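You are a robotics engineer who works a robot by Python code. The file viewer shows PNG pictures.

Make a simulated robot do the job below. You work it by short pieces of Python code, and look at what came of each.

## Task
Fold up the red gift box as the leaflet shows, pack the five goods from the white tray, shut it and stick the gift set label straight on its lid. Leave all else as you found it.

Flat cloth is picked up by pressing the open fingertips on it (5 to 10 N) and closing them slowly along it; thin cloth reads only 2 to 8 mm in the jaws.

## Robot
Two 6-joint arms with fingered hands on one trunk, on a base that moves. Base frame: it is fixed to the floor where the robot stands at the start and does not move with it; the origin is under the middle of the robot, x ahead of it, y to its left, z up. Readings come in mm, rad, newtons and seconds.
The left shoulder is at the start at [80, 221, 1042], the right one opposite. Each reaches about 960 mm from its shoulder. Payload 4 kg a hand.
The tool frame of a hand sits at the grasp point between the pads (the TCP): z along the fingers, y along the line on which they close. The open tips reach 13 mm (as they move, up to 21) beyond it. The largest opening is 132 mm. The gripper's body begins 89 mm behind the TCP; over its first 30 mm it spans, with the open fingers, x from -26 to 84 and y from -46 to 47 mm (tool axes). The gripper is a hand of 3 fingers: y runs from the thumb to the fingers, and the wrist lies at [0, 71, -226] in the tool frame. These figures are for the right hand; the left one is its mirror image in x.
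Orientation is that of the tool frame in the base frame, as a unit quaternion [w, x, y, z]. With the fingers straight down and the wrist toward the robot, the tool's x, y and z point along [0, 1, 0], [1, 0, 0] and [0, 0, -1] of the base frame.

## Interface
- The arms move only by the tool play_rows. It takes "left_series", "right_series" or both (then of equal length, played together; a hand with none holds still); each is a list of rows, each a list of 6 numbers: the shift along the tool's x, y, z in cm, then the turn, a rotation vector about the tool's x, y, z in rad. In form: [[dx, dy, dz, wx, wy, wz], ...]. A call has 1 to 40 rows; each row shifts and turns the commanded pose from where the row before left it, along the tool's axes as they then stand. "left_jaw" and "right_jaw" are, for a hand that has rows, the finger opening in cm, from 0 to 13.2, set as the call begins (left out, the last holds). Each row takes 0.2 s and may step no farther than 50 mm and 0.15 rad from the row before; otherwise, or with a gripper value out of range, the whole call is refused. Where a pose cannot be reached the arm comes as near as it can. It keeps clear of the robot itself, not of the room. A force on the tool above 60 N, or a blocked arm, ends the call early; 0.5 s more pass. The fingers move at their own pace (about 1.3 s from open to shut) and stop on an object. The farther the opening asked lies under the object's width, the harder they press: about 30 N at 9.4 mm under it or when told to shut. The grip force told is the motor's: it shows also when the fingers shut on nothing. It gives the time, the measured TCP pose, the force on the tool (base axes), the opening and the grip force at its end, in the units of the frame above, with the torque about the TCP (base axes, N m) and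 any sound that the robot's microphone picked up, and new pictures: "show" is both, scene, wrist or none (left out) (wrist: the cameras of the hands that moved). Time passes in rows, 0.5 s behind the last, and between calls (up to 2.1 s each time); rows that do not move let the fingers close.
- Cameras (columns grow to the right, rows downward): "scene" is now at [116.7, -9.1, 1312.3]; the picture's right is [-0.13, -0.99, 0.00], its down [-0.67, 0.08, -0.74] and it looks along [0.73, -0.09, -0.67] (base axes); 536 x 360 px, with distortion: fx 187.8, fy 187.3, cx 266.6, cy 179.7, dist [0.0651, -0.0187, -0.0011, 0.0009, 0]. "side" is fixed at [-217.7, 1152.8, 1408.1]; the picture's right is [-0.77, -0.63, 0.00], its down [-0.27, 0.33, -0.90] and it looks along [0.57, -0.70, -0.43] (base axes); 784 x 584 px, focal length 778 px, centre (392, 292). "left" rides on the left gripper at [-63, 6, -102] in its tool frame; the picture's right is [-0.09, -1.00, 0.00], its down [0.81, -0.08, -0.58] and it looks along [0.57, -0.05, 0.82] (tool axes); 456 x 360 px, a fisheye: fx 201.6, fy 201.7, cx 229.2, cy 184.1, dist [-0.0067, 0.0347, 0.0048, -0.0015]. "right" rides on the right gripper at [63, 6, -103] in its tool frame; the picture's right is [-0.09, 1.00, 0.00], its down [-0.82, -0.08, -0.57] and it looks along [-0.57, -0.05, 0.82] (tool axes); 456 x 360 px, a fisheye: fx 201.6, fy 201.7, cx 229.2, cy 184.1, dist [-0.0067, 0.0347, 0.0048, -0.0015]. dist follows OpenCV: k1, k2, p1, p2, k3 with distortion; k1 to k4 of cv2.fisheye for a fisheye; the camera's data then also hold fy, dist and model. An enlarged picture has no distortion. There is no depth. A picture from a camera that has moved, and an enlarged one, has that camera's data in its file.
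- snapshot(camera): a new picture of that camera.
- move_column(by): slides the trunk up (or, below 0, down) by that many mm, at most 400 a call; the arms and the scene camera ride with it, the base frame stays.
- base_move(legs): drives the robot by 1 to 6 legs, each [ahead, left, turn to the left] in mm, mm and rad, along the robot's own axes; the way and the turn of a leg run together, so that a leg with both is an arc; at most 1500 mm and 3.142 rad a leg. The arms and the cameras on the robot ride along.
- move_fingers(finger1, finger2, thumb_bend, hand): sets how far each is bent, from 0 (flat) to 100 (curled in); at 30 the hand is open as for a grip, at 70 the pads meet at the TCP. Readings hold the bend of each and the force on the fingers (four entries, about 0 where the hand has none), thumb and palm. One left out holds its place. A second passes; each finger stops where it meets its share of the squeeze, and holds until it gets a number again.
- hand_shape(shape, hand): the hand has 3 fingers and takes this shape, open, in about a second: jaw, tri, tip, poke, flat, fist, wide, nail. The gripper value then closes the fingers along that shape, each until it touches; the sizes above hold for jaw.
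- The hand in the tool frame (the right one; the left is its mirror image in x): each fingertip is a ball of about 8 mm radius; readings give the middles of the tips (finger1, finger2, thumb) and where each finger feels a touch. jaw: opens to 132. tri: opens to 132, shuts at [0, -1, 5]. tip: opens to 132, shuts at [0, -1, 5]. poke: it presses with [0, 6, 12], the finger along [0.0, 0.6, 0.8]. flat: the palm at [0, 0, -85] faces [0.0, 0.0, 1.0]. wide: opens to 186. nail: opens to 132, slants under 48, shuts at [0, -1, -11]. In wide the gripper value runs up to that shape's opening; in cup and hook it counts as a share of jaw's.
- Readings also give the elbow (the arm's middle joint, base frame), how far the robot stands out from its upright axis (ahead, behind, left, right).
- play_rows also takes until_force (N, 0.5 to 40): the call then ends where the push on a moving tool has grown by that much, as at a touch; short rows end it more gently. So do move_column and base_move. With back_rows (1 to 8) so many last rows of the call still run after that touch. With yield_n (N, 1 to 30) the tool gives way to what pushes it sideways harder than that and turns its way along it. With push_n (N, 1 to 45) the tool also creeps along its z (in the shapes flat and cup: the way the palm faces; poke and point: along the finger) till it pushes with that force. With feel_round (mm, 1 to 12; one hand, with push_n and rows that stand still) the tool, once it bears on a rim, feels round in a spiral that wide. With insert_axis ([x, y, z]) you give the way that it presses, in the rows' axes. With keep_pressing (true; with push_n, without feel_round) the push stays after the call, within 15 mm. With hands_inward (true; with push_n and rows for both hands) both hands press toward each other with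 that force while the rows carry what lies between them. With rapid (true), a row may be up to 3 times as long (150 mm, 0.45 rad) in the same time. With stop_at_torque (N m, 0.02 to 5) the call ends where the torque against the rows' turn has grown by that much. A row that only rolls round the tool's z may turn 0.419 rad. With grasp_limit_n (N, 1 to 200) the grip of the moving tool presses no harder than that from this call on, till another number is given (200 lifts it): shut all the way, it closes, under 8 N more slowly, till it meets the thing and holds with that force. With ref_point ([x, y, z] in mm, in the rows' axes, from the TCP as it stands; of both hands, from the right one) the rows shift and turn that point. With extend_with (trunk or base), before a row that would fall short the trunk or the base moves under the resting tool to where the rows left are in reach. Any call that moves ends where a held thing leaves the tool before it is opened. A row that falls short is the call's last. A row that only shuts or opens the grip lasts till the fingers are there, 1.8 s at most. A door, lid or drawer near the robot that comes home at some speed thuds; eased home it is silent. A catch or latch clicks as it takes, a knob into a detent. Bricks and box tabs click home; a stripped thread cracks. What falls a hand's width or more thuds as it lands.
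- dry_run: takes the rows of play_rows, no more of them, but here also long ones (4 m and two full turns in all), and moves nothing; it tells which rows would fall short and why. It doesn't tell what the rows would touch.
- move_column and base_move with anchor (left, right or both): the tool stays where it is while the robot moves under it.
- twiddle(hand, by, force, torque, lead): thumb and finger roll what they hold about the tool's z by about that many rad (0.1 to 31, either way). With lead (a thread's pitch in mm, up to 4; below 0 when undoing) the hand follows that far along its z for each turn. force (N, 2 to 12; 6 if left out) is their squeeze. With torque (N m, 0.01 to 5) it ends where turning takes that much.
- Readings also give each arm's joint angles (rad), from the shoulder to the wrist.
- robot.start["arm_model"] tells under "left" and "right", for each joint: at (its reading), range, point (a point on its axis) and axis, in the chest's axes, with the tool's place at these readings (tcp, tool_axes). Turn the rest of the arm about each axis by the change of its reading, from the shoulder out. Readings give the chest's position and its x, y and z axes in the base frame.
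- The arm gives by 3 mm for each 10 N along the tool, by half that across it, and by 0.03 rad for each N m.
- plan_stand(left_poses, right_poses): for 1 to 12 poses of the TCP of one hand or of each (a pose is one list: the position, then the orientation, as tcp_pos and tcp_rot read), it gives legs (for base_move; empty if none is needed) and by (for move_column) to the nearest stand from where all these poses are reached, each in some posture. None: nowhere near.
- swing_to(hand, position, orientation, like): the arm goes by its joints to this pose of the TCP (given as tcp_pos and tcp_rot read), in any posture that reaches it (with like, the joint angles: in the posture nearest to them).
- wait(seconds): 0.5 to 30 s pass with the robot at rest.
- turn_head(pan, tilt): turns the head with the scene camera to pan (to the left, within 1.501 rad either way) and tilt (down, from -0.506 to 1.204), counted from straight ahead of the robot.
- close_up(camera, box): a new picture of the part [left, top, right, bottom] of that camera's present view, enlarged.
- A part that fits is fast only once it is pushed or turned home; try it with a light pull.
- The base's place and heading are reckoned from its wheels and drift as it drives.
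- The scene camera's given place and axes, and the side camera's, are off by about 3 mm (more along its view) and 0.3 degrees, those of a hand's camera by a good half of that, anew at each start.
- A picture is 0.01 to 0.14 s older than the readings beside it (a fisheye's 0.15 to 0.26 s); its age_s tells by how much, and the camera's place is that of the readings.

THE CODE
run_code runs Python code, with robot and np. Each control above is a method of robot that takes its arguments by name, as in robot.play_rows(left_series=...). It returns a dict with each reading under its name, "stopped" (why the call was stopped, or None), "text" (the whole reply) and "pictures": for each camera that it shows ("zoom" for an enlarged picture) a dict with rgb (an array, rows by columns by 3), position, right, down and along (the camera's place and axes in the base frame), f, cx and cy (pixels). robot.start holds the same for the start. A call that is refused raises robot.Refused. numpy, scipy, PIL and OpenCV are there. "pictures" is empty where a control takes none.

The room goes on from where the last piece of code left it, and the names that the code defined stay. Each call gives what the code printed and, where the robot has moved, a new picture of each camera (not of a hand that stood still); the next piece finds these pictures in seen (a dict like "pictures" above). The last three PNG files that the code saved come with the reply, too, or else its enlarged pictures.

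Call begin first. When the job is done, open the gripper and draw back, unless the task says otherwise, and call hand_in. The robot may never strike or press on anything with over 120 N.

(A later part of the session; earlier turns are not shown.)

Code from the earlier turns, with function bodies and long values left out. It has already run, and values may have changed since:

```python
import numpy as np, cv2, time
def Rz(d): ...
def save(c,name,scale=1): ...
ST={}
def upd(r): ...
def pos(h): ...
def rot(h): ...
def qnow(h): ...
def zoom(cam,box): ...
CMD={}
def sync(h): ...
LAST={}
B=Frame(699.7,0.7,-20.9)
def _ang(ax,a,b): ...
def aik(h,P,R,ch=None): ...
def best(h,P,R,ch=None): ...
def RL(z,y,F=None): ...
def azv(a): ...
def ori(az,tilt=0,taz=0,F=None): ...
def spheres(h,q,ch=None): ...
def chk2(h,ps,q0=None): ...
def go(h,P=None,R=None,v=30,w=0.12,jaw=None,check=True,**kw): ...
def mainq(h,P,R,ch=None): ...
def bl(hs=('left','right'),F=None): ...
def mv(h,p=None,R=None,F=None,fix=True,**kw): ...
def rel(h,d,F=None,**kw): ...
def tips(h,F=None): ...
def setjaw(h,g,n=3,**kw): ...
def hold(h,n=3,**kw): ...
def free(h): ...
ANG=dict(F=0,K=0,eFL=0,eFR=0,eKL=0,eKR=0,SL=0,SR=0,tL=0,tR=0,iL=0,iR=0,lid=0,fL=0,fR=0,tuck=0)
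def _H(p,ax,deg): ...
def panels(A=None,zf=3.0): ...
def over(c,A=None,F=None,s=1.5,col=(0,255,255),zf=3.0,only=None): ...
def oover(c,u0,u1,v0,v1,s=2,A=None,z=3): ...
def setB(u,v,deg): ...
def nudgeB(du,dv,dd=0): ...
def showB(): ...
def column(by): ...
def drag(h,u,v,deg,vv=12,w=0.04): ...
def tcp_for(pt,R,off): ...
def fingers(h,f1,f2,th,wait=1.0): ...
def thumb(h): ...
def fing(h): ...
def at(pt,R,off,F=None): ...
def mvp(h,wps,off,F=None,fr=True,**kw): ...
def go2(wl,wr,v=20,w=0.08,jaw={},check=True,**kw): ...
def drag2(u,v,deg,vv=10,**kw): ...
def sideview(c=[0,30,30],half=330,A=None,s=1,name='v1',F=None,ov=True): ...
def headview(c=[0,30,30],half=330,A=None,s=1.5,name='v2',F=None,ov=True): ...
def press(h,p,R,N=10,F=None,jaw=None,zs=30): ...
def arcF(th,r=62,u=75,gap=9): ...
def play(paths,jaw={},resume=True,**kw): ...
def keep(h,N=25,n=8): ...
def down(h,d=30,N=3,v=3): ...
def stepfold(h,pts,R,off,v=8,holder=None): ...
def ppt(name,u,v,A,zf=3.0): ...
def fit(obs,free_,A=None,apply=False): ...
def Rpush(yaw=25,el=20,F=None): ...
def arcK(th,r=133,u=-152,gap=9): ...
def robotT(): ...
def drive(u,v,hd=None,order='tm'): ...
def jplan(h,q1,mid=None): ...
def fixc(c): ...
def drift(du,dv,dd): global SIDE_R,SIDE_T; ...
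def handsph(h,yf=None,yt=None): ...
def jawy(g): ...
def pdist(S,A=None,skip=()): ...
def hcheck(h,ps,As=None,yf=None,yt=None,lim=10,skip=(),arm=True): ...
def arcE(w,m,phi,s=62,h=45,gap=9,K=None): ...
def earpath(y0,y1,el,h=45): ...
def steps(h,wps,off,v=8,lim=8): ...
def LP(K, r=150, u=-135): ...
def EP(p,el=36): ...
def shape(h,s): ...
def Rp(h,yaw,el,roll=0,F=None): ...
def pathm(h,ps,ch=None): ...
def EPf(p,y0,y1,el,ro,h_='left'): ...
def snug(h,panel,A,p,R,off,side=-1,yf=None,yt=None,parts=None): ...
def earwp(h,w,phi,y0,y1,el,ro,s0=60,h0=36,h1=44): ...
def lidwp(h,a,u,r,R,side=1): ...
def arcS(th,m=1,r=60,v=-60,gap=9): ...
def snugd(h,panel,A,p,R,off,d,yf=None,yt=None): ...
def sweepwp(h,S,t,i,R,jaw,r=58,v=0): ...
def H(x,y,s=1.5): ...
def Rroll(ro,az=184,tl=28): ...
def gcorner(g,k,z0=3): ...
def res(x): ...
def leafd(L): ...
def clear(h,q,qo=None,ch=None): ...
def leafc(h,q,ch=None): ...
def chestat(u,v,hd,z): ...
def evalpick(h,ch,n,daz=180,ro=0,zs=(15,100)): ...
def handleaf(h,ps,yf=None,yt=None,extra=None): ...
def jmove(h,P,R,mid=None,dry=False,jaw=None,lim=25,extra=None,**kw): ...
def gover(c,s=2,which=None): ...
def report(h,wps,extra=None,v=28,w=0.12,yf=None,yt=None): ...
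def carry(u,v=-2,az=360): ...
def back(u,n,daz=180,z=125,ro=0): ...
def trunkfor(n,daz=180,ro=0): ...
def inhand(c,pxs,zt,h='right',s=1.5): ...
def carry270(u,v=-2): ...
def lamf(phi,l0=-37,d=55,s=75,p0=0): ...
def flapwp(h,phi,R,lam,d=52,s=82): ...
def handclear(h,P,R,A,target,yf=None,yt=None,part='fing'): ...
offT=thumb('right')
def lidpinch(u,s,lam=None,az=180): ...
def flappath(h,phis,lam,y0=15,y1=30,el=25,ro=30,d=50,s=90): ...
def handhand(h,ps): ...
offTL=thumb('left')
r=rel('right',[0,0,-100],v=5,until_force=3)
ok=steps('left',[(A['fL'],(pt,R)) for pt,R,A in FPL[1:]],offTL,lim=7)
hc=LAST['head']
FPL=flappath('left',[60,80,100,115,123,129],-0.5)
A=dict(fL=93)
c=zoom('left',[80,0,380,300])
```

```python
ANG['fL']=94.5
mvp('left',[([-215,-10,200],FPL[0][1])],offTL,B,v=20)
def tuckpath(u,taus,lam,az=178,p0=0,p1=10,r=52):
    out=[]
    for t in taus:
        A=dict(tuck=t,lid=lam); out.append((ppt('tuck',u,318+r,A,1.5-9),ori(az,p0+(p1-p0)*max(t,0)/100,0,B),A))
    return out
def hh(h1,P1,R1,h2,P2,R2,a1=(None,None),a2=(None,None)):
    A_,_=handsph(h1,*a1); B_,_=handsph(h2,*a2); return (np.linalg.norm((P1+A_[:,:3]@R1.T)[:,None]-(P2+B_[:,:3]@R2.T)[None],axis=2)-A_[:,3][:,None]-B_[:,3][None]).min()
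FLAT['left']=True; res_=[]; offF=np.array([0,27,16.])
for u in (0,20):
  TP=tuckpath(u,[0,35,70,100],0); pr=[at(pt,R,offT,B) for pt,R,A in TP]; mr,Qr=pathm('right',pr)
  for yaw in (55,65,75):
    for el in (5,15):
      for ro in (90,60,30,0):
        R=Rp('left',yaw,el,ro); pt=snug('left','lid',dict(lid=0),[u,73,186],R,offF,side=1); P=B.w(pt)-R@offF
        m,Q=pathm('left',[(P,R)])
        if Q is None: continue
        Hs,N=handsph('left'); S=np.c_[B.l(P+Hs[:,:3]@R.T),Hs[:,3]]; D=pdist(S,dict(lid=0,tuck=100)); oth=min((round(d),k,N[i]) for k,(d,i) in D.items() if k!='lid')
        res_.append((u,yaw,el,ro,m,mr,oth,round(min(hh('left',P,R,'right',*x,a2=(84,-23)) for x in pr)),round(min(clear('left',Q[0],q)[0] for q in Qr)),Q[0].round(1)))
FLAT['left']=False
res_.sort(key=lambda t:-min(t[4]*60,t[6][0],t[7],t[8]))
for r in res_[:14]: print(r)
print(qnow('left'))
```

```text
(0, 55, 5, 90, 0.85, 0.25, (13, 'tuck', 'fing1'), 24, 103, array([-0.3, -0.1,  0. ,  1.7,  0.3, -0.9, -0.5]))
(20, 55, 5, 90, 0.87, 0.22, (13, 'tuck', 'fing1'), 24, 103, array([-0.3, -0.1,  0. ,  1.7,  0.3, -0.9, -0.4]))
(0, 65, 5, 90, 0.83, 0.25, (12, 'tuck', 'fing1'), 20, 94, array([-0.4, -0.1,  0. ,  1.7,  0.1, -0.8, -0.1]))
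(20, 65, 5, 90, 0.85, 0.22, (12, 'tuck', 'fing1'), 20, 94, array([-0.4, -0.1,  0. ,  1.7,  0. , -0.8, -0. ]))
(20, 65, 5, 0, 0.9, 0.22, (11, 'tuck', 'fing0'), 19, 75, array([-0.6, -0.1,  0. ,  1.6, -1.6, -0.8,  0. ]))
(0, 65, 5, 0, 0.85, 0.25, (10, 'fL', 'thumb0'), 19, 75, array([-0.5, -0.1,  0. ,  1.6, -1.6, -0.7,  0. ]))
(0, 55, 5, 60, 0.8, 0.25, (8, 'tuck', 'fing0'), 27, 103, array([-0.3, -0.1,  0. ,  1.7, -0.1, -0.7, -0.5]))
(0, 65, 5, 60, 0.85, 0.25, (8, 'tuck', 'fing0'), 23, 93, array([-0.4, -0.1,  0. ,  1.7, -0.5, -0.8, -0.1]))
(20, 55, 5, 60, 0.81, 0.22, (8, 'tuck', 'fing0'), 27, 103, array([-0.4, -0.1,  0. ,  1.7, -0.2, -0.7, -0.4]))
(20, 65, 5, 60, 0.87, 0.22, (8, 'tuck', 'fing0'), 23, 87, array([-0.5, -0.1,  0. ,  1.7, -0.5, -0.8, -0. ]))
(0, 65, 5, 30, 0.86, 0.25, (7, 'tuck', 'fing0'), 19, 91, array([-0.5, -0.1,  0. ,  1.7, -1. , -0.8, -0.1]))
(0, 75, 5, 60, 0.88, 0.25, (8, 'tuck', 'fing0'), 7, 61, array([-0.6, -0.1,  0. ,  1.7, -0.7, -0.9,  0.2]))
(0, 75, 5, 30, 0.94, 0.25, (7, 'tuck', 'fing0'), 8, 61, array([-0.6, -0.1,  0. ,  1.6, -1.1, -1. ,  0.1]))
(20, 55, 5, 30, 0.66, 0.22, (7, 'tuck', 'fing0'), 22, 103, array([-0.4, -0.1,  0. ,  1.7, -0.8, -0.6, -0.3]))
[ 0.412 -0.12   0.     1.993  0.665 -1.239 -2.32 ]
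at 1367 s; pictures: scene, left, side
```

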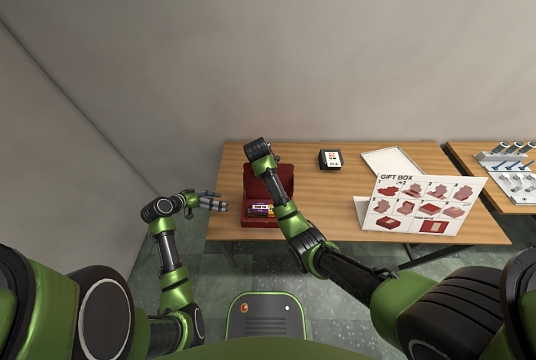

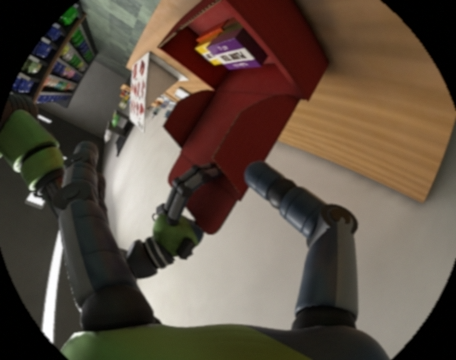

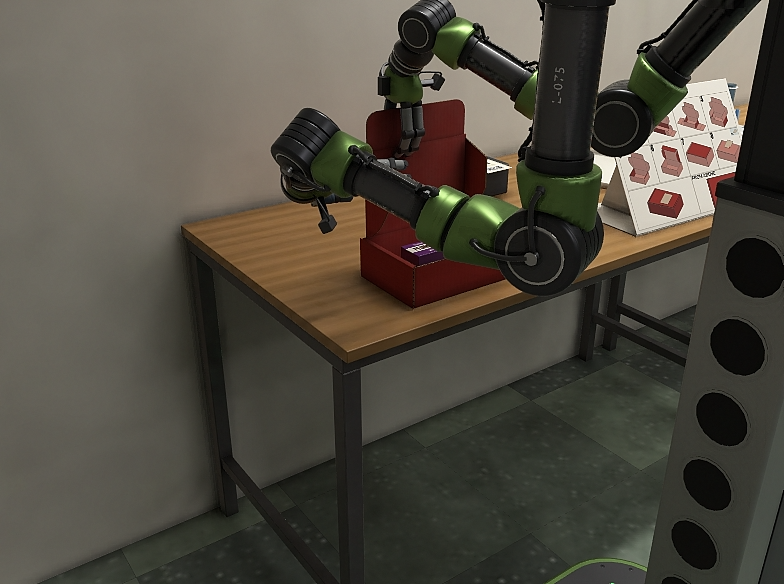

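```python
sync('right'); rel('right',[0,0,2]); setjaw('right',36,n=5)
TP=tuckpath(0,[-6,12,25,40,55,70,80,90,98],-0.5)
P0,R0=at(TP[0][0],TP[0][1],offT,B); print(B.l(P0))
mv('right',[([-40,81,290],None),(B.l(P0)*[1,0,1]+[0,81,0],R0)],F=B,v=15)
fingers('right',12,12,62); offT=thumb('right'); print(offT,tips('right',B).round(1))
mvp('right',[(TP[0][0],TP[0][1])],offT,B,v=5)
shape('left','flat'); upd(robot.wait(seconds=0.8)); print(ST['left_fingertips']); offF=fing('left')
Rsup=Rp('left',55,5,90); psup=snug('left','lid',dict(lid=-0.5),[0,73,188],Rsup,offF,side=1); print(psup)
zd=B.M.T@Rsup[:,2]
ps=jmove('left',*at(psup-130*zd+[0,-20,10],Rsup,offF,B),dry=True); print(handhand('left',ps))
```

```text
[ -1.392  75.56  291.941]
[  0.6 -21.4   3.8] [[  8.5 -13.8 290.5]
 [-15.9 -12.6 290. ]
 [  0.1 101.  282.7]]
[[-12.6, 26.9, 17.2], [12.0, 27.0, 15.9], [0.4, 23.9, -0.4]]
[  0.     66.856 188.054]
left 13 rows; clear arm 175 room 151 tcp range [107.  60. 184.] [208. 105. 211.]
{'e': 0.0, 'm': 0.48, 'jump': 0.13, 'arm': 175, 'room': 151, 'q': array([-0.05, -0.47,  0.  ,  2.08,  0.49, -0.97, -0.73])} hand-leaf 522
  near: {}
[145, 131, 119, 109, 101, 94, 90, 87, 86, 87, 89, 93, 98]
at 1378 s; pictures: scene, right, left, side
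```

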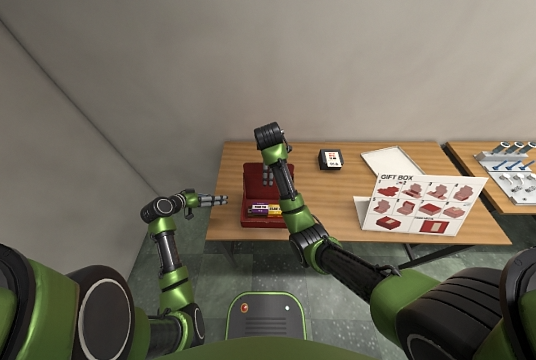

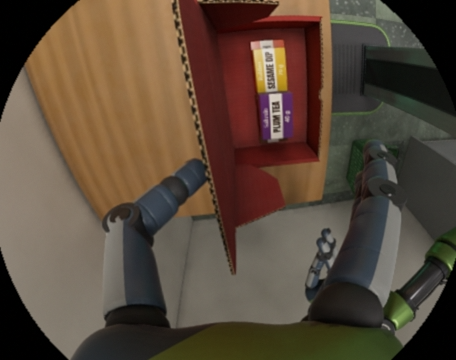

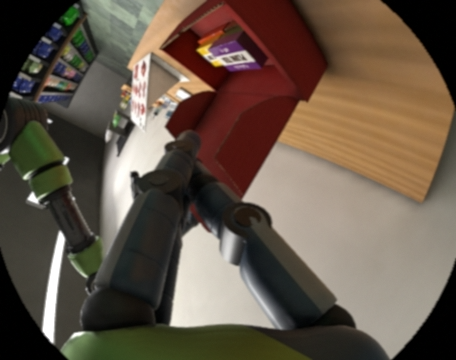

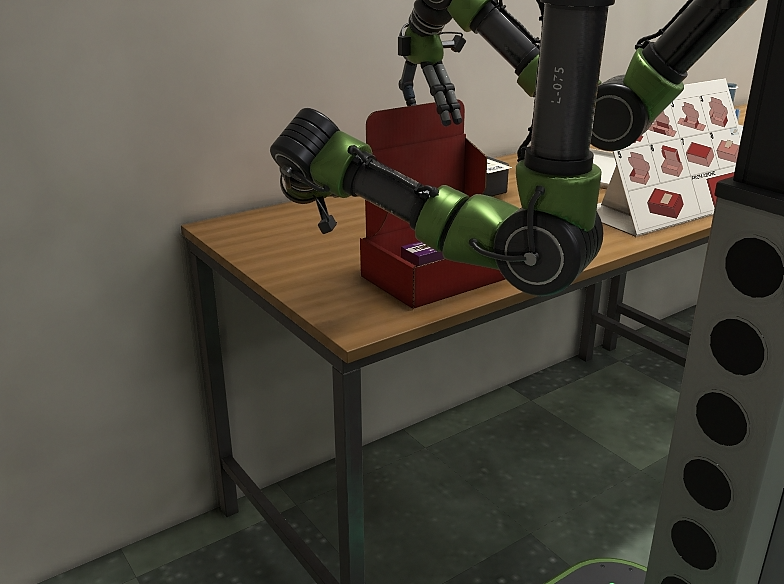

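```python
jmove('left',*at(psup-130*zd+[0,-20,10],Rsup,offF,B))
w=[at(psup-25*zd,Rsup,offF,B)]; report('left',w)
mvp('left',[(psup-25*zd,Rsup)],offF,B,v=20); mvp('left',[(psup,Rsup)],offF,B,v=5); hold('left',3); bl(F=B); print(tips('left',B).round(1))
free('right')
ok=steps('right',[(A['tuck'],(pt,R)) for pt,R,A in TP[1:5]],offT,lim=8)
A=TP[4][2]; c=zoom('right',[80,0,380,300]); save(over(c,A,s=1.5),'v1'); headview([0,30,130],190,A)
```

```text
left 13 rows; clear arm 175 room 151 tcp range [107.  60. 184.] [208. 105. 211.]
{'e': 0.0, 'm': 0.48, 'jump': 0.13, 'arm': 175, 'room': 151, 'q': array([-0.05, -0.47,  0.  ,  2.08,  0.49, -0.97, -0.73])} hand-leaf 522
  near: {}
  near: {'lid': (20, 'fingtip', 4)}
5 {'e': 0.0, 'm': 0.53, 'jump': 0.07, 'arm': 149, 'room': 129, 'q': array([-0.23, -0.16,  0.  ,  1.79,  0.36, -0.91, -0.52])} hand-leaf 455 good-box 999
left p [ -9.9  50.7 164. ] cmd [-11.   51.6 162.6] z [ 0.57  0.82 -0.08] y [0.04 0.07 1.  ] F [0.1 0.2 0.2] gap 0.1 gf 0.2 ff [0.0, 0.0, 0.0, 0.1, 0.0, 0.0] m 0.83
right p [  0.2  76.9 292. ] cmd [ -1.3  76.9 291.9] z [ 0. -0. -1.] y [-0.03 -1.    0.  ] F [ 0.1 -0.1  0.2] gap 100.9 gf 0.1 ff [0.0, 0.0, 0.0, 0.0, 0.0, 0.0] m 0.24
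[[ 11.5  59.4 189.4]
 [ -9.4  72.4 189.6]
 [ -9.4  52.3 187.9]]
12 F [ 0.1  1.3 -0.3] [0.0, 0.1, 0.0, 0.1, 1.7, 0.0] at [ -0.6  82.3 286.9] | other [-1.4 -2.7  0.3]
25 F [-0.1  2.7 -0.6] [0.1, 0.0, 0.1, 0.1, 2.3, 0.1] at [ -1.3  70.7 286.9] | other [ 0.6 -4.  -0.9]
40 F [-0.1  2.7  0.5] [0.0, 0.0, 0.1, 0.0, 2.7, 0.0] at [ -0.3  56.6 281.8] | other [ 0.5 -3.9 -3.6]
55 F [-0.5  3.4  1. ] [0.0, 0.0, 0.0, 0.0, 3.2, 0.1] at [  0.5  46.5 273.9] | other [ 1.  -4.2 -3.6]
at 1394 s; pictures: scene, right, left, side, v1.png, v2.png
```

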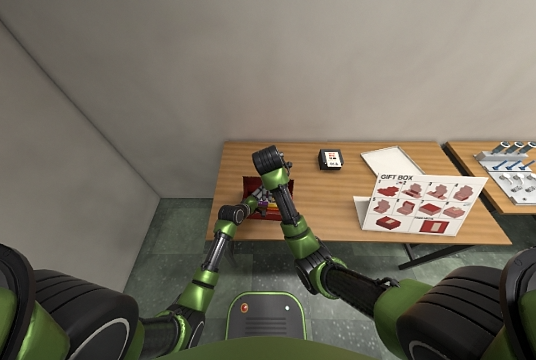

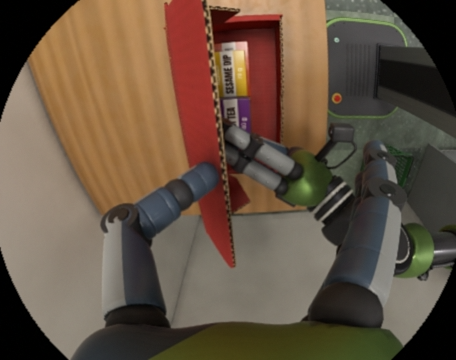

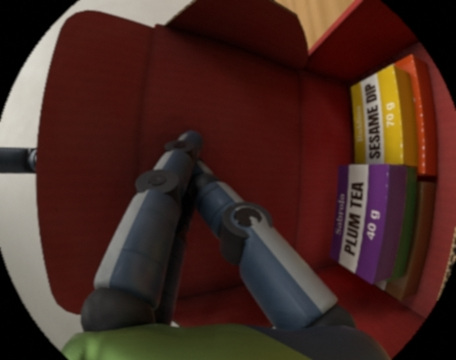

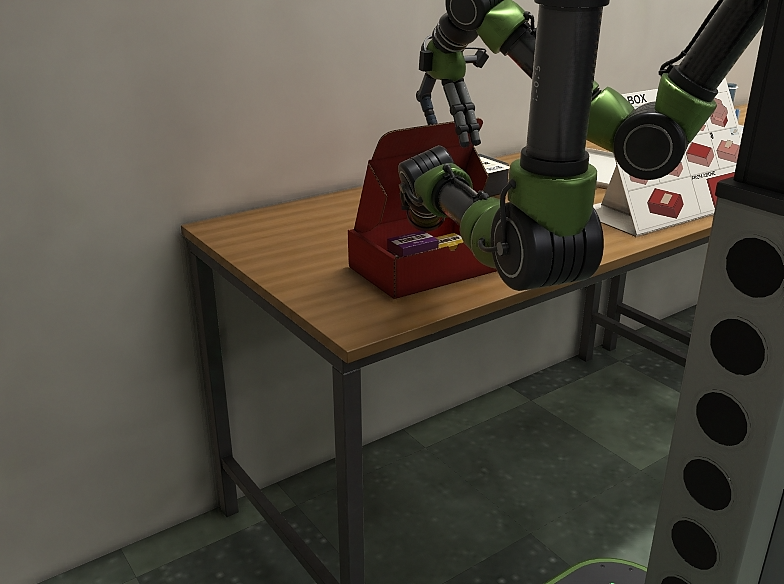

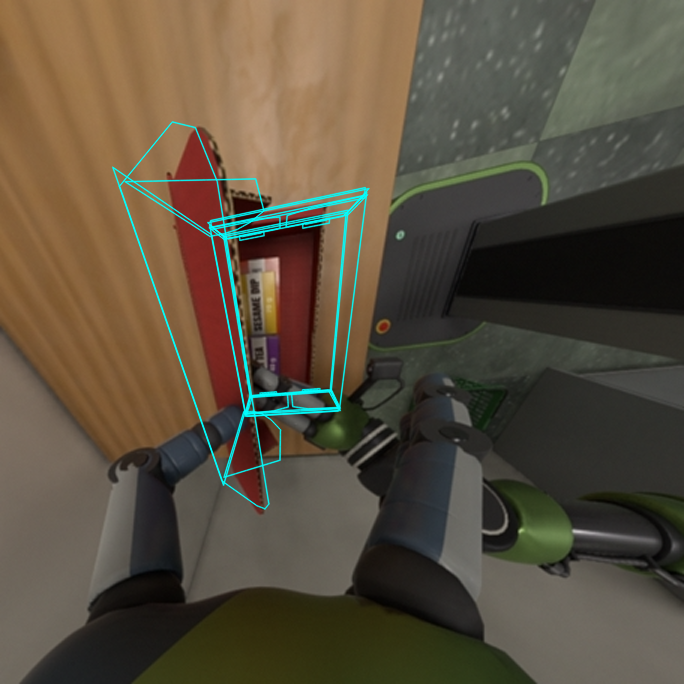

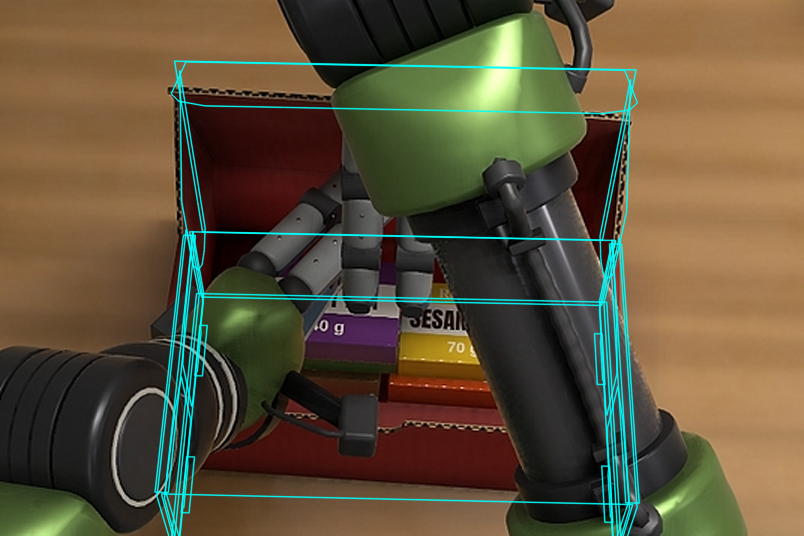

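```python
mvp('right',[(TP[3][0],TP[3][1]),(TP[1][0]+[0,10,0],TP[1][1]),(TP[0][0]+[0,50,4],TP[0][1])],offT,B,v=8,fr=False)
mvp('left',[(psup-40*zd,Rsup)],offF,B,v=10,fr=False); hold('left',2); bl(F=B)
headview([0,60,130],200,ov=False); sideview([0,60,130],200,ov=False); c=zoom('left',[60,20,420,340]); wl_=c; save(c,'v3',1.5)
```

```text
left p [-33.8  18.2 166.1] cmd [-33.9  19.  166.1] z [ 0.57  0.81 -0.09] y [0.05 0.07 1.  ] F [-0.1  0.1  0.2] gap 0.1 gf 0.1 ff [0.1, 0.1, 0.0, 0.1, 0.0, 0.0] m 0.72
right p [ -1.8 126.9 295.5] cmd [ -1.3 126.9 295.9] z [-0.  0. -1.] y [-0.03 -1.   -0.  ] F [0.1 0.1 0. ] gap 91.5 gf 0.1 ff [0.0, 0.1, 0.1, 0.1, 0.1, 0.0] m 0.24
at 1400 s; pictures: scene, right, left, side, v2.png, v1.png, v3.png
```

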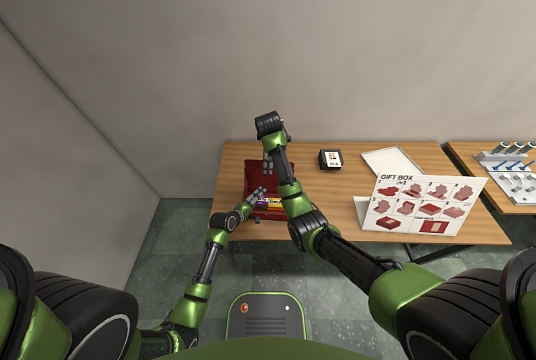

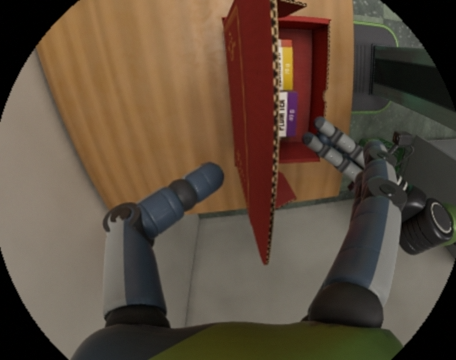

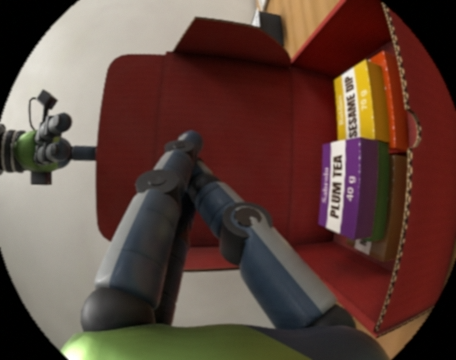

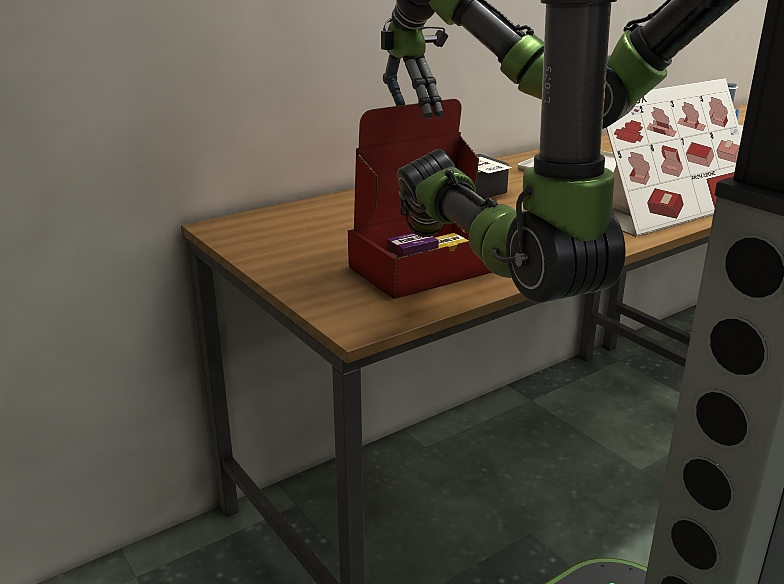

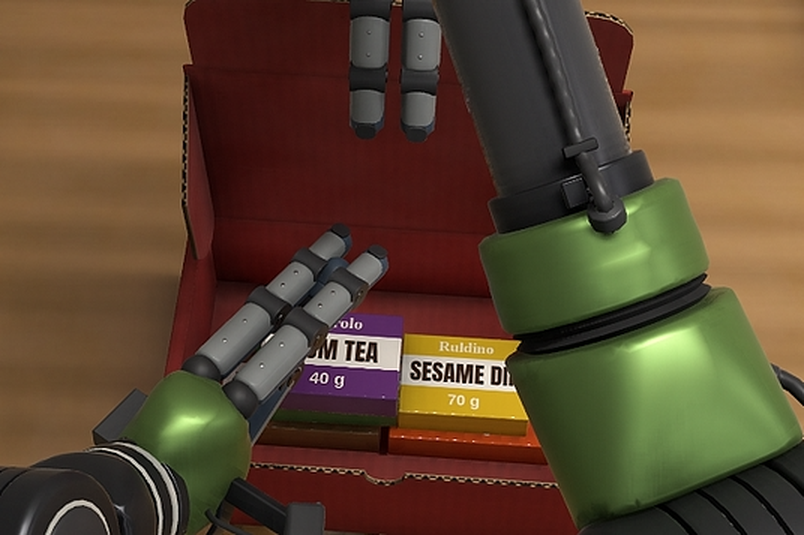

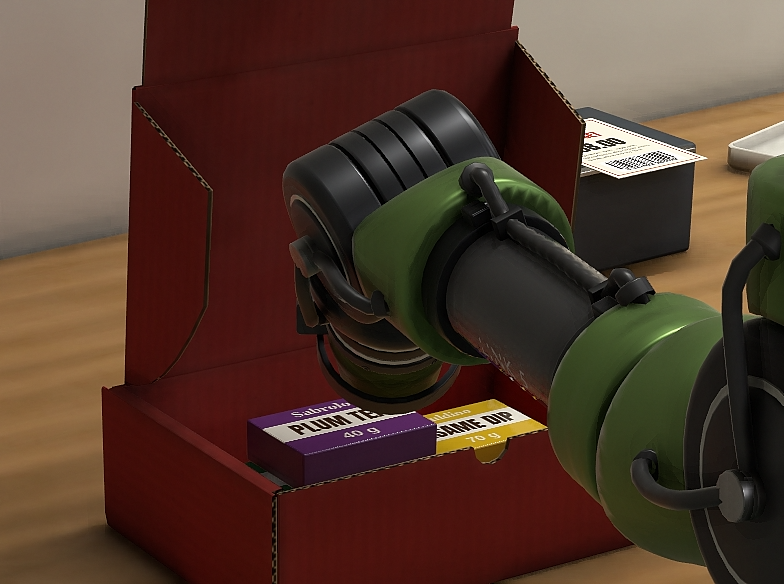

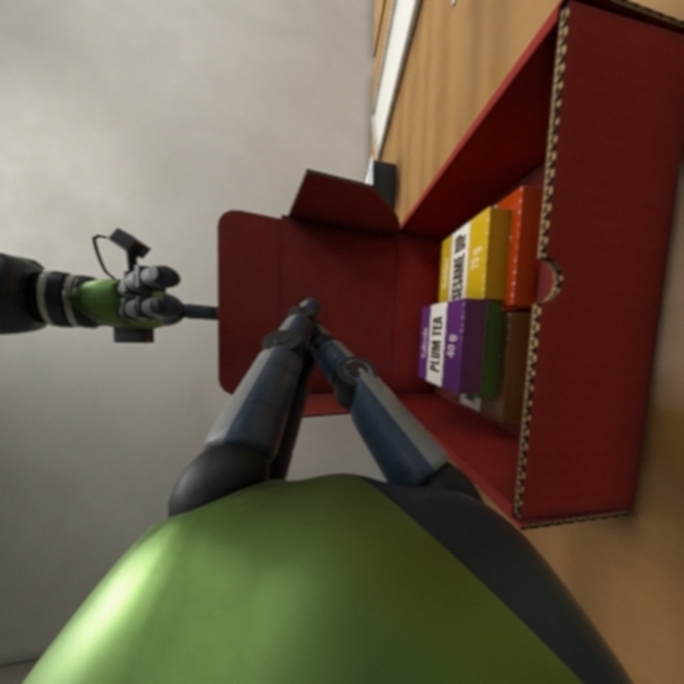

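```python
print(ST['right_fingertips'],ST['right_bend'])
hc=LAST['head']; sc=LAST['side']; a=lambda x,y:np.array([x,y],float)
obs=[(sc,a(133,88),'lid',(-115.5,318)),(sc,a(518,27),'lid',(115.5,318)),(sc,a(211,190),'fL',(-181,287,1.5)),(sc,a(582,122),'fR',(181,287,1.5)),(sc,a(278,491),'F',(-123,-158,1.5)),
 (hc,H(184,65),'lid',(-115.5,318)),(hc,H(632,90),'lid',(115.5,318)),(hc,H(383,473),'F',(0,-158,1.5)),
 (wl_,H(565,7),'F',(123,-158,1.5)),(wl_,H(519,517),'F',(-123,-158,1.5)),(wl_,H(308,170),'fR',(181,287,1.5)),(wl_,H(219,310),'tuck',(0,387,1.5))]
d=fit(obs,['du','dv','dd','lid','fL','fR','tuck'],dict(lid=5,tuck=5),apply=True); showB()
save(over(sc,s=1),'v1'); save(over(wl_,s=1.5),'v3')
```

```text
[[12.8, 93.1, -3.5], [-11.6, 92.7, -3.1], [0.5, -12.8, -2.3]] [12.0, 12.0, 62.0]
{'du': -4.7, 'dv': 45.9, 'dd': -2.5, 'lid': 5.8, 'fL': 98.9, 'fR': 89.1, 'tuck': -2.6} res mm [-1.3  1.7 -2.6  1.4  0.4  1.4 -0.1  1.9 -0.8  2.  -3.5 -0.8 -1.7 -1.4 -0.2  0.2 -1.4 -1.4 -1.3  1.1 -0.1 -0.2  1.8 -6.7]
B in T [291. 179.   0.] -3.4
at 1400 s; pictures: v1.png, v3.png
```

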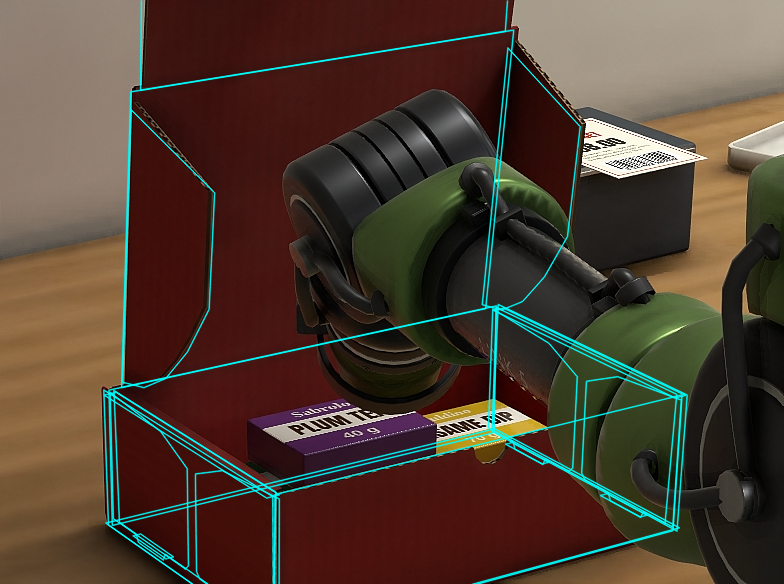

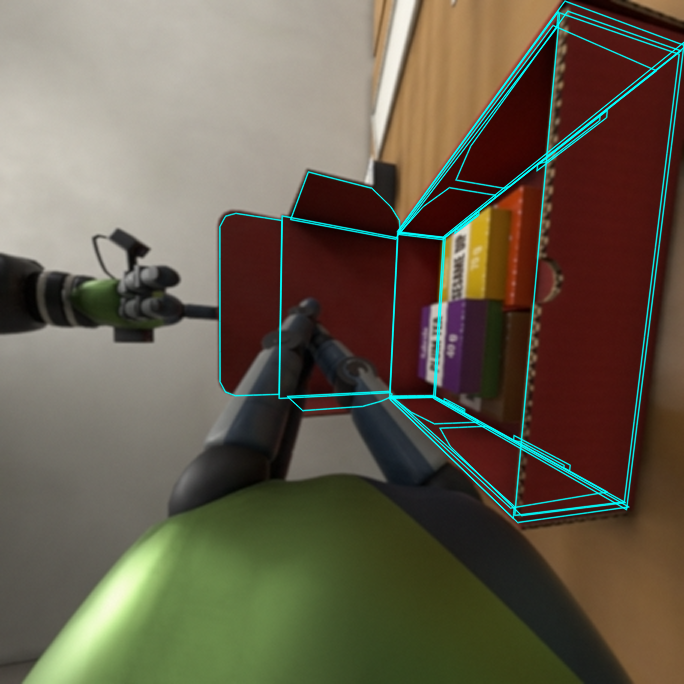

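```python
ANG.update(tuck=0,lid=5,fL=95,fR=93)
fingers('right',12,12,45,wait=0.6); fingers('right',12,12,61,wait=1.5); offT=thumb('right'); print(offT)
Rsup=Rp('left',55,4,90); zd=B.M.T@Rsup[:,2]; psup=snug('left','lid',dict(lid=5),[0,62,220],Rsup,offF,side=1); print(psup)
TP=tuckpath(0,[-6,12,25,35,45,55,62],4.5)
mvp('right',[(TP[0][0],TP[0][1])],offT,B,v=6)
mvp('left',[(psup-25*zd,Rsup)],offF,B,v=15); mvp('left',[(psup,Rsup)],offF,B,v=5); hold('left',3); bl(F=B); print(tips('left',B).round(1))
free('right')
ok=steps('right',[(A['tuck'],(pt,R)) for pt,R,A in TP[1:5]],offT,lim=8); print(thumb('right'))
A=TP[4][2]; c=zoom('left',[60,20,420,340]); save(over(c,A,s=1.5),'v3'); sideview([0,60,130],200,A)
```

```text
[ -0.3 -24.    4.9]
[  0.     53.446 219.252]
left p [-11.5  37.  195.2] cmd [-10.8  38.6 193.5] z [ 0.57  0.82 -0.07] y [0.04 0.06 1.  ] F [-0.2 -0.2  0.1] gap 0.1 gf 0.0 ff [0.0, 0.0, 0.0, 0.0, 0.0, 0.0] m 0.84
right p [ -0.1  55.5 295.1] cmd [ -0.5  55.8 293.7] z [-0.  0. -1.] y [-0.04 -1.   -0.  ] F [ 0.   0.1 -0.1] gap 102.3 gf 0.2 ff [0.1, 0.1, 0.1, 0.0, 0.0, 0.1] m 0.28
[[  7.9  43.8 220.2]
 [-10.6  59.1 219.2]
 [ -9.6  38.7 218.8]]
12 F [0.8 2.4 0.4] [0.0, 0.0, 0.0, 0.0, 2.3, 0.0] at [ -0.9  63.9 287.1] | other [-0.1 -3.2  0.3]
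25 F [-0.2  4.3  2. ] [0.1, 0.0, 0.0, 0.1, 4.1, 0.1] at [ -0.4  53.9 286.9] | other [-0.  -6.2 -1.3]
35 F [0.1 3.6 0.5] [0.0, 0.0, 0.1, 0.1, 3.7, 0.0] at [ -0.8  45.4 281.6] | other [ 1.  -4.3 -2.2]
45 F [-0.2  4.4  1.3] [0.0, 0.0, 0.1, 0.0, 4.1, 0.0] at [ -0.5  37.6 279.6] | other [ 0.4 -5.2 -2.1]
[ -0.5 -23.7   5. ]
at 1418 s; pictures: scene, right, left, side, v3.png, v1.png
```

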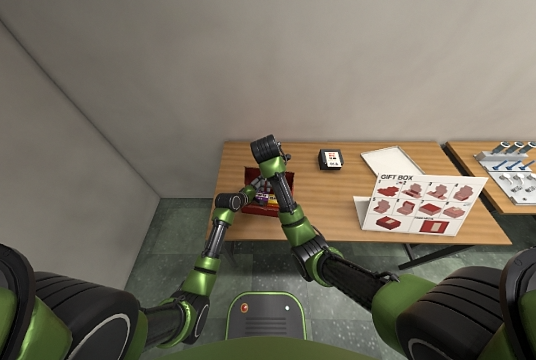

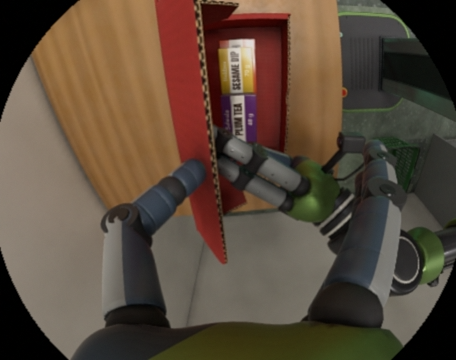

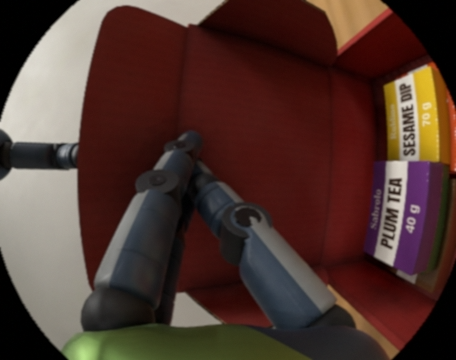

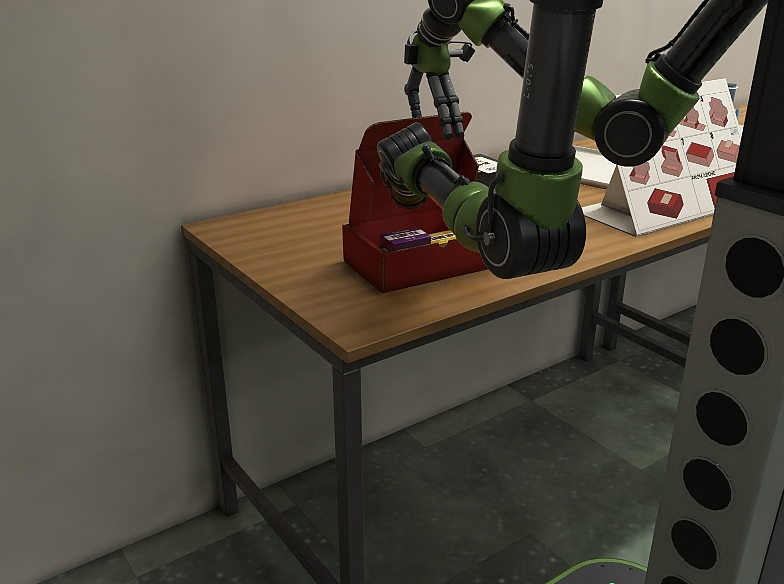

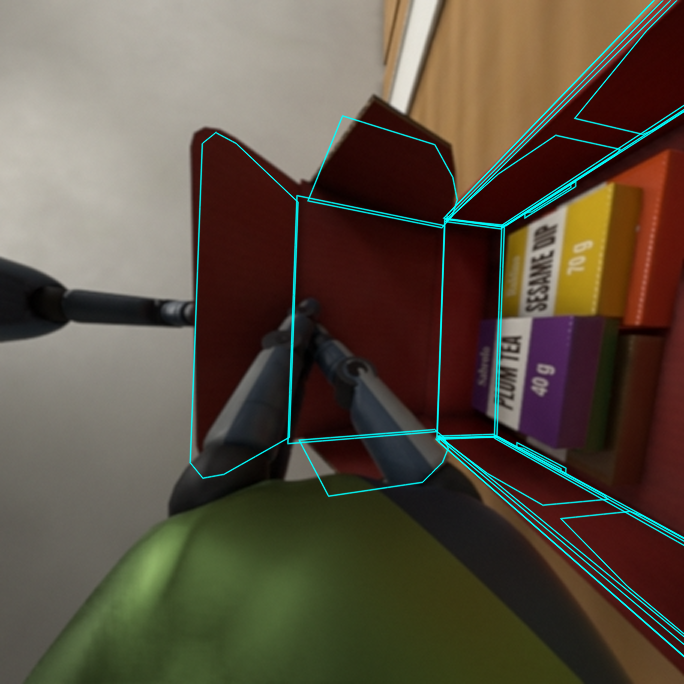

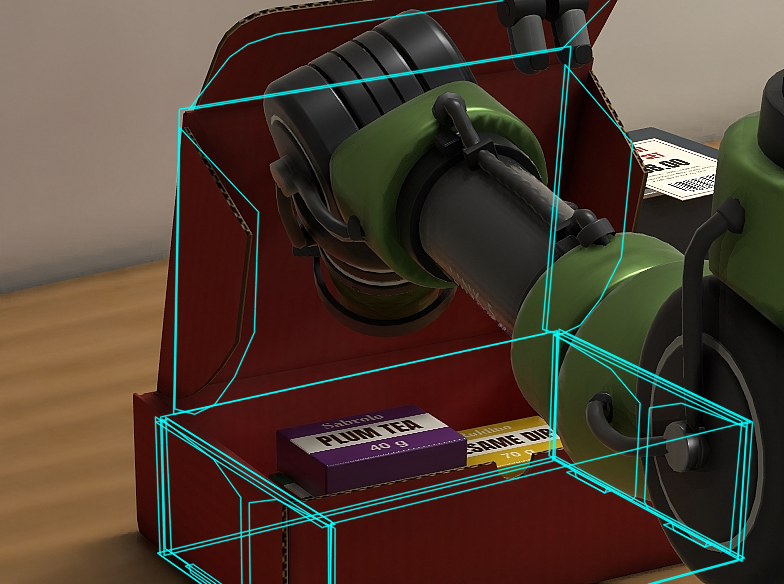

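```python
sc=LAST['side']; wl_=c; hc=headview([0,60,130],200,ov=False)
obs=[(sc,a(186,113),'lid',(-115.5,318)),(sc,a(250,233),'fL',(-181,287,1.5)),(sc,a(647,172),'fR',(181,287,1.5)),(sc,a(290,507),'F',(-123,-158,1.5)),(sc,a(514,460),'F',(0,-158,1.5)),(sc,a(159,392),'lid',(-115.5,158)),
 (wl_,H(375,96),'fR',(181,287,1.5)),(wl_,H(303,181),'lid',(115.5,318)),(wl_,H(194,312),'tuck',(0,387,1.5)),(sc,a(268,14),'tuck',(-92,387,1.5))]
ANG.update(fL=95,fR=93)
d=fit(obs,['du','dv','dd','lid','tuck'],dict(lid=10,tuck=30),apply=True); showB()
save(over(sc,s=1),'v1'); save(over(hc,s=1.5),'v2'); print(tips('left',B).round(1),tips('right',B).round(1))
```

```text
{'du': -0.4, 'dv': 19.7, 'dd': -4.0, 'lid': 14.3, 'tuck': 23.0} res mm [-1.3  2.1 -2.1  2.5 -3.4  1.8 -0.6 -0.1  0.2  0.3 -1.5  2.  -4.   3.6 -4.6 -5.4 -4.  -6.7 -1.7  0.3]
B in T [291.8 198.7   0. ] -7.4
[[  8.7  23.  217.6]
 [-11.4  34.8 210.9]
 [ -9.1  17.1 216.4]] [[ 15.3 -99.  277.8]
 [ -9.1 -99.4 277.6]
 [ -1.5  17.6 279.5]]
at 1418 s; pictures: v1.png, v2.png
```

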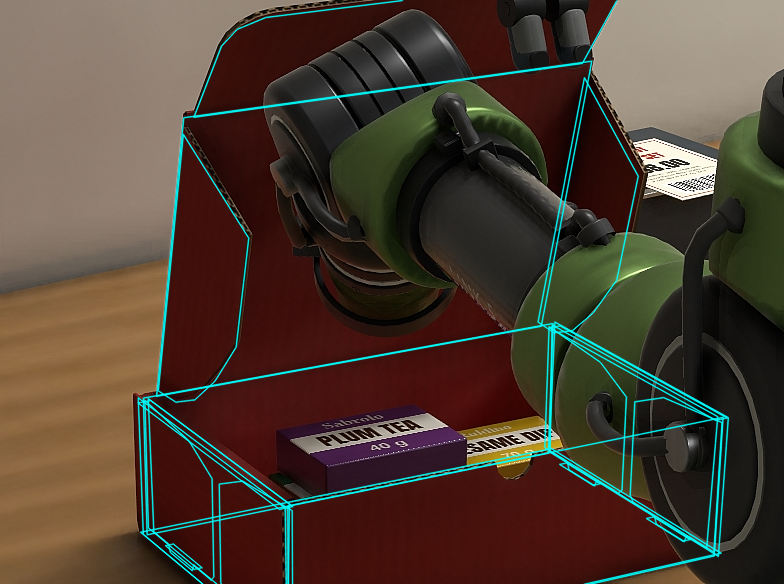

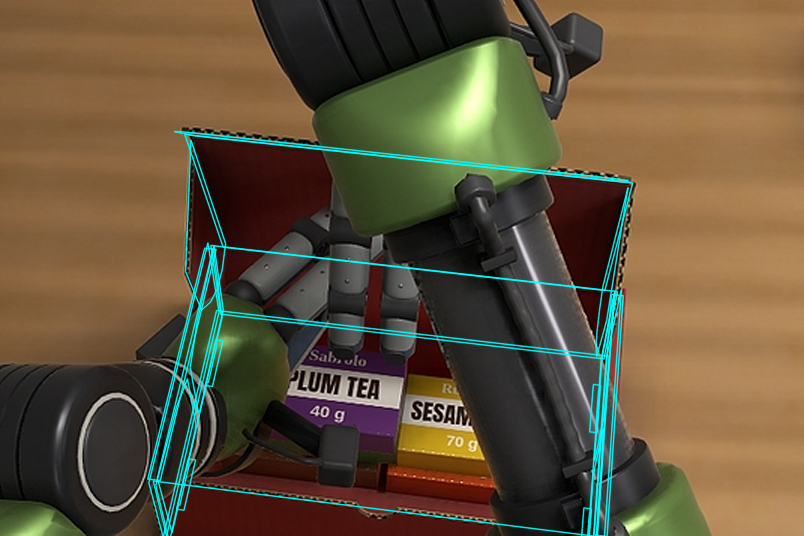

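```python
p=B.l(pos('right')); sync('right')
go('right',[(CMD['right'][0]+B.d([0,25,10]),None),(CMD['right'][0]+B.d([0,50,25]),None),(CMD['right'][0]+B.d([0,50,75]),None)],v=10)
sync('left'); go('left',CMD['left'][0]-110*rot('left')[:,2]+B.d([0,-30,0]),v=15)
shape('left','jaw'); setjaw('left',26,n=5)
mv('right',[([140,-20,370],ori(165,15,20,B))],F=B,jaw=36)
headview([0,60,130],200,ov=False); sideview([0,60,130],200,ov=False); bl(F=B)
```

```text
left p [ -67.4 -109.   202.5] cmd [ -68.5 -106.5  202.6] z [ 0.51  0.85 -0.07] y [0.03 0.06 1.  ] F [ 0.6  0.4 -0.6] gap 26.7 gf 0.0 ff [0.0, 0.1, 0.0, 0.0, 0.0, 0.0] m 0.52
right p [139.9 -18.6 369.3] cmd [140. -20. 370.] z [-0.09  0.24 -0.97] y [-0.27 -0.94 -0.21] F [ 0.3 -0.6  0.2] gap 36.3 gf 0.0 ff [0.0, 0.1, 0.1, 0.1, 0.1, 0.0] m 0.3
at 1429 s; pictures: scene, right, left, side, v2.png, v1.png
```

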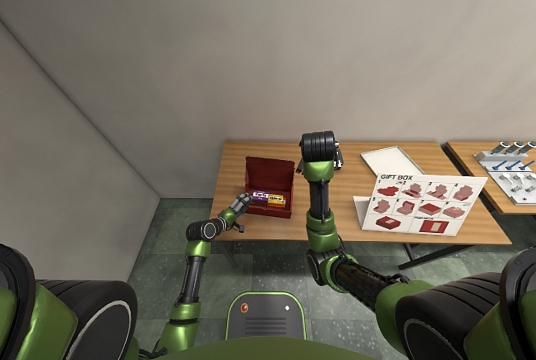

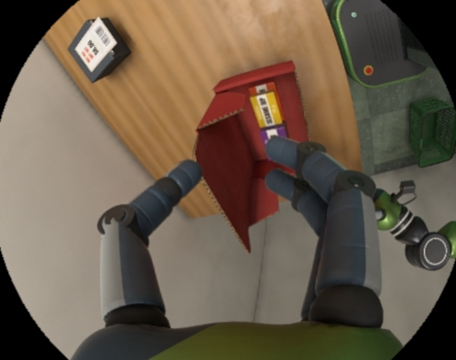

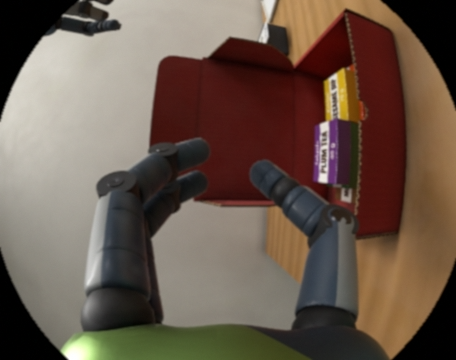

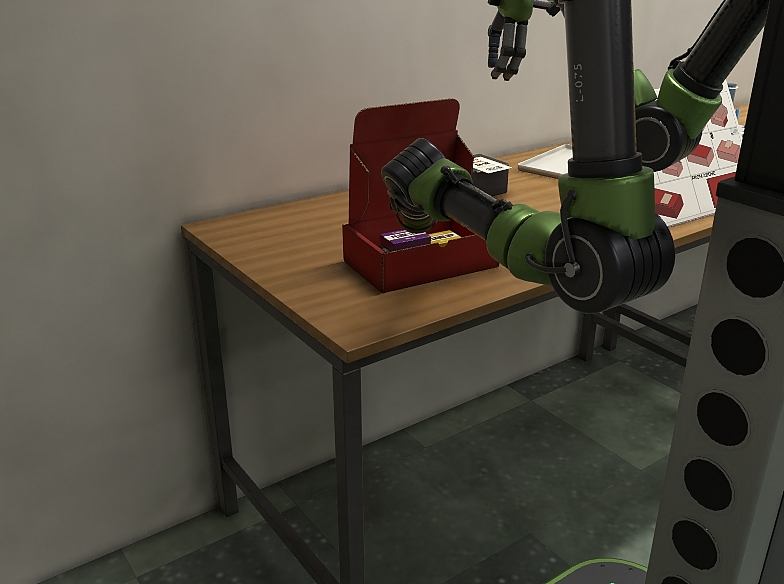

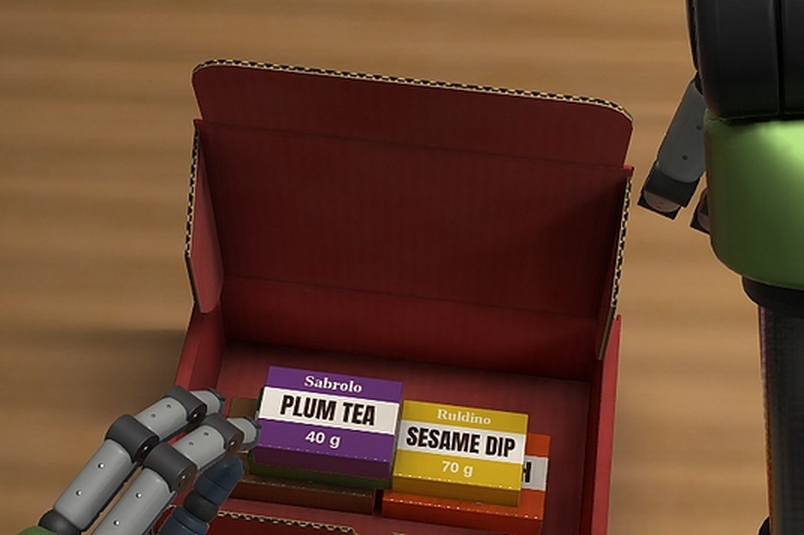

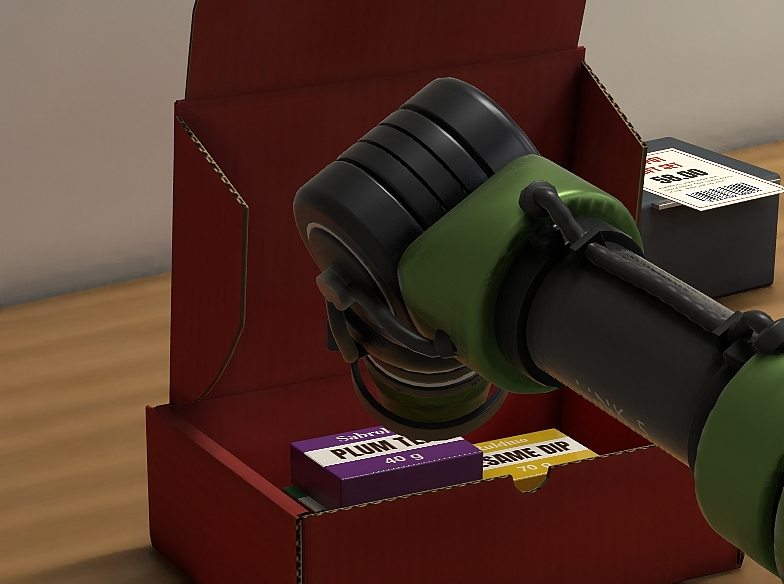

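```python
hc=LAST['head']; sc=LAST['side']
obs=[(sc,a(176,102),'lid',(-115.5,318)),(sc,a(585,47),'lid',(115.5,318)),(sc,a(246,207),'fL',(-181,287,1.5)),(sc,a(645,141),'fR',(181,287,1.5)),(sc,a(303,515),'F',(-123,-158,1.5)),(sc,a(531,476),'F',(0,-158,1.5)),
 (hc,H(195,119)+[3,0],'lid',(-115.5,318)),(hc,H(633,167)+[3,0],'lid',(115.5,318)),(hc,H(188,250)+[3,0],'fL',(-181,287,1.5)),(hc,H(614,306)+[3,0],'fR',(181,287,1.5)),(hc,H(416,83)+[3,0],'tuck',(0,387,1.5))]
d=fit(obs,['du','dv','dd','lid','tuck','fL','fR'],dict(lid=5,tuck=3),apply=True); showB()
RsL=ori(270,16,0,B)
ps=jmove('left',B.w([-140,-70,170]),ori(268,20,0,B),dry=True)
hcheck('left',[(B.w([-123,-45,z]),RsL) for z in (70,100,140)],None,*jawy(26),lim=30)
```

```text
{'du': 3.1, 'dv': 0.7, 'dd': -0.8, 'lid': 4.8, 'tuck': 13.0, 'fL': 96.0, 'fR': 91.8} res mm [ 1.2  0.2  2.2  1.1  0.3 -0.3  0.9  3.5  0.6  1.3  1.3 -1.6 -0.9 -2.6  0.7 -0.7 -0.3 -0.6 -0.1 -1.8 -3.9 -0.6]
B in T [295. 199.   0.] -8.2
left 16 rows; clear arm 161 room 159 tcp range [146.  99. 135.] [224. 150. 195.]
{'e': 0.0, 'm': 0.3, 'jump': 0.1, 'arm': 161, 'room': 159, 'q': array([-0.34,  0.11,  0.  ,  1.86, -0.76, -1.71, -1.5 ])} hand-leaf 502
  near: {'F': (34, 'thumbtip', 9), 'eFL': (39, 'thumbtip', 10), 'SL': (39, 'thumbtip', 10), 'tL': (37, 'thumbtip', 10), 'iL': (37, 'thumbtip', 10)}
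  near: {'F': (11, 'fing1', 0), 'eFL': (11, 'fingtip', 0), 'SL': (9, 'thumbtip', 0), 'tL': (10, 'fingtip', 0), 'iL': (8, 'fingtip', 0)}
at 1429 s; pictures: none, as the robot has not moved
```

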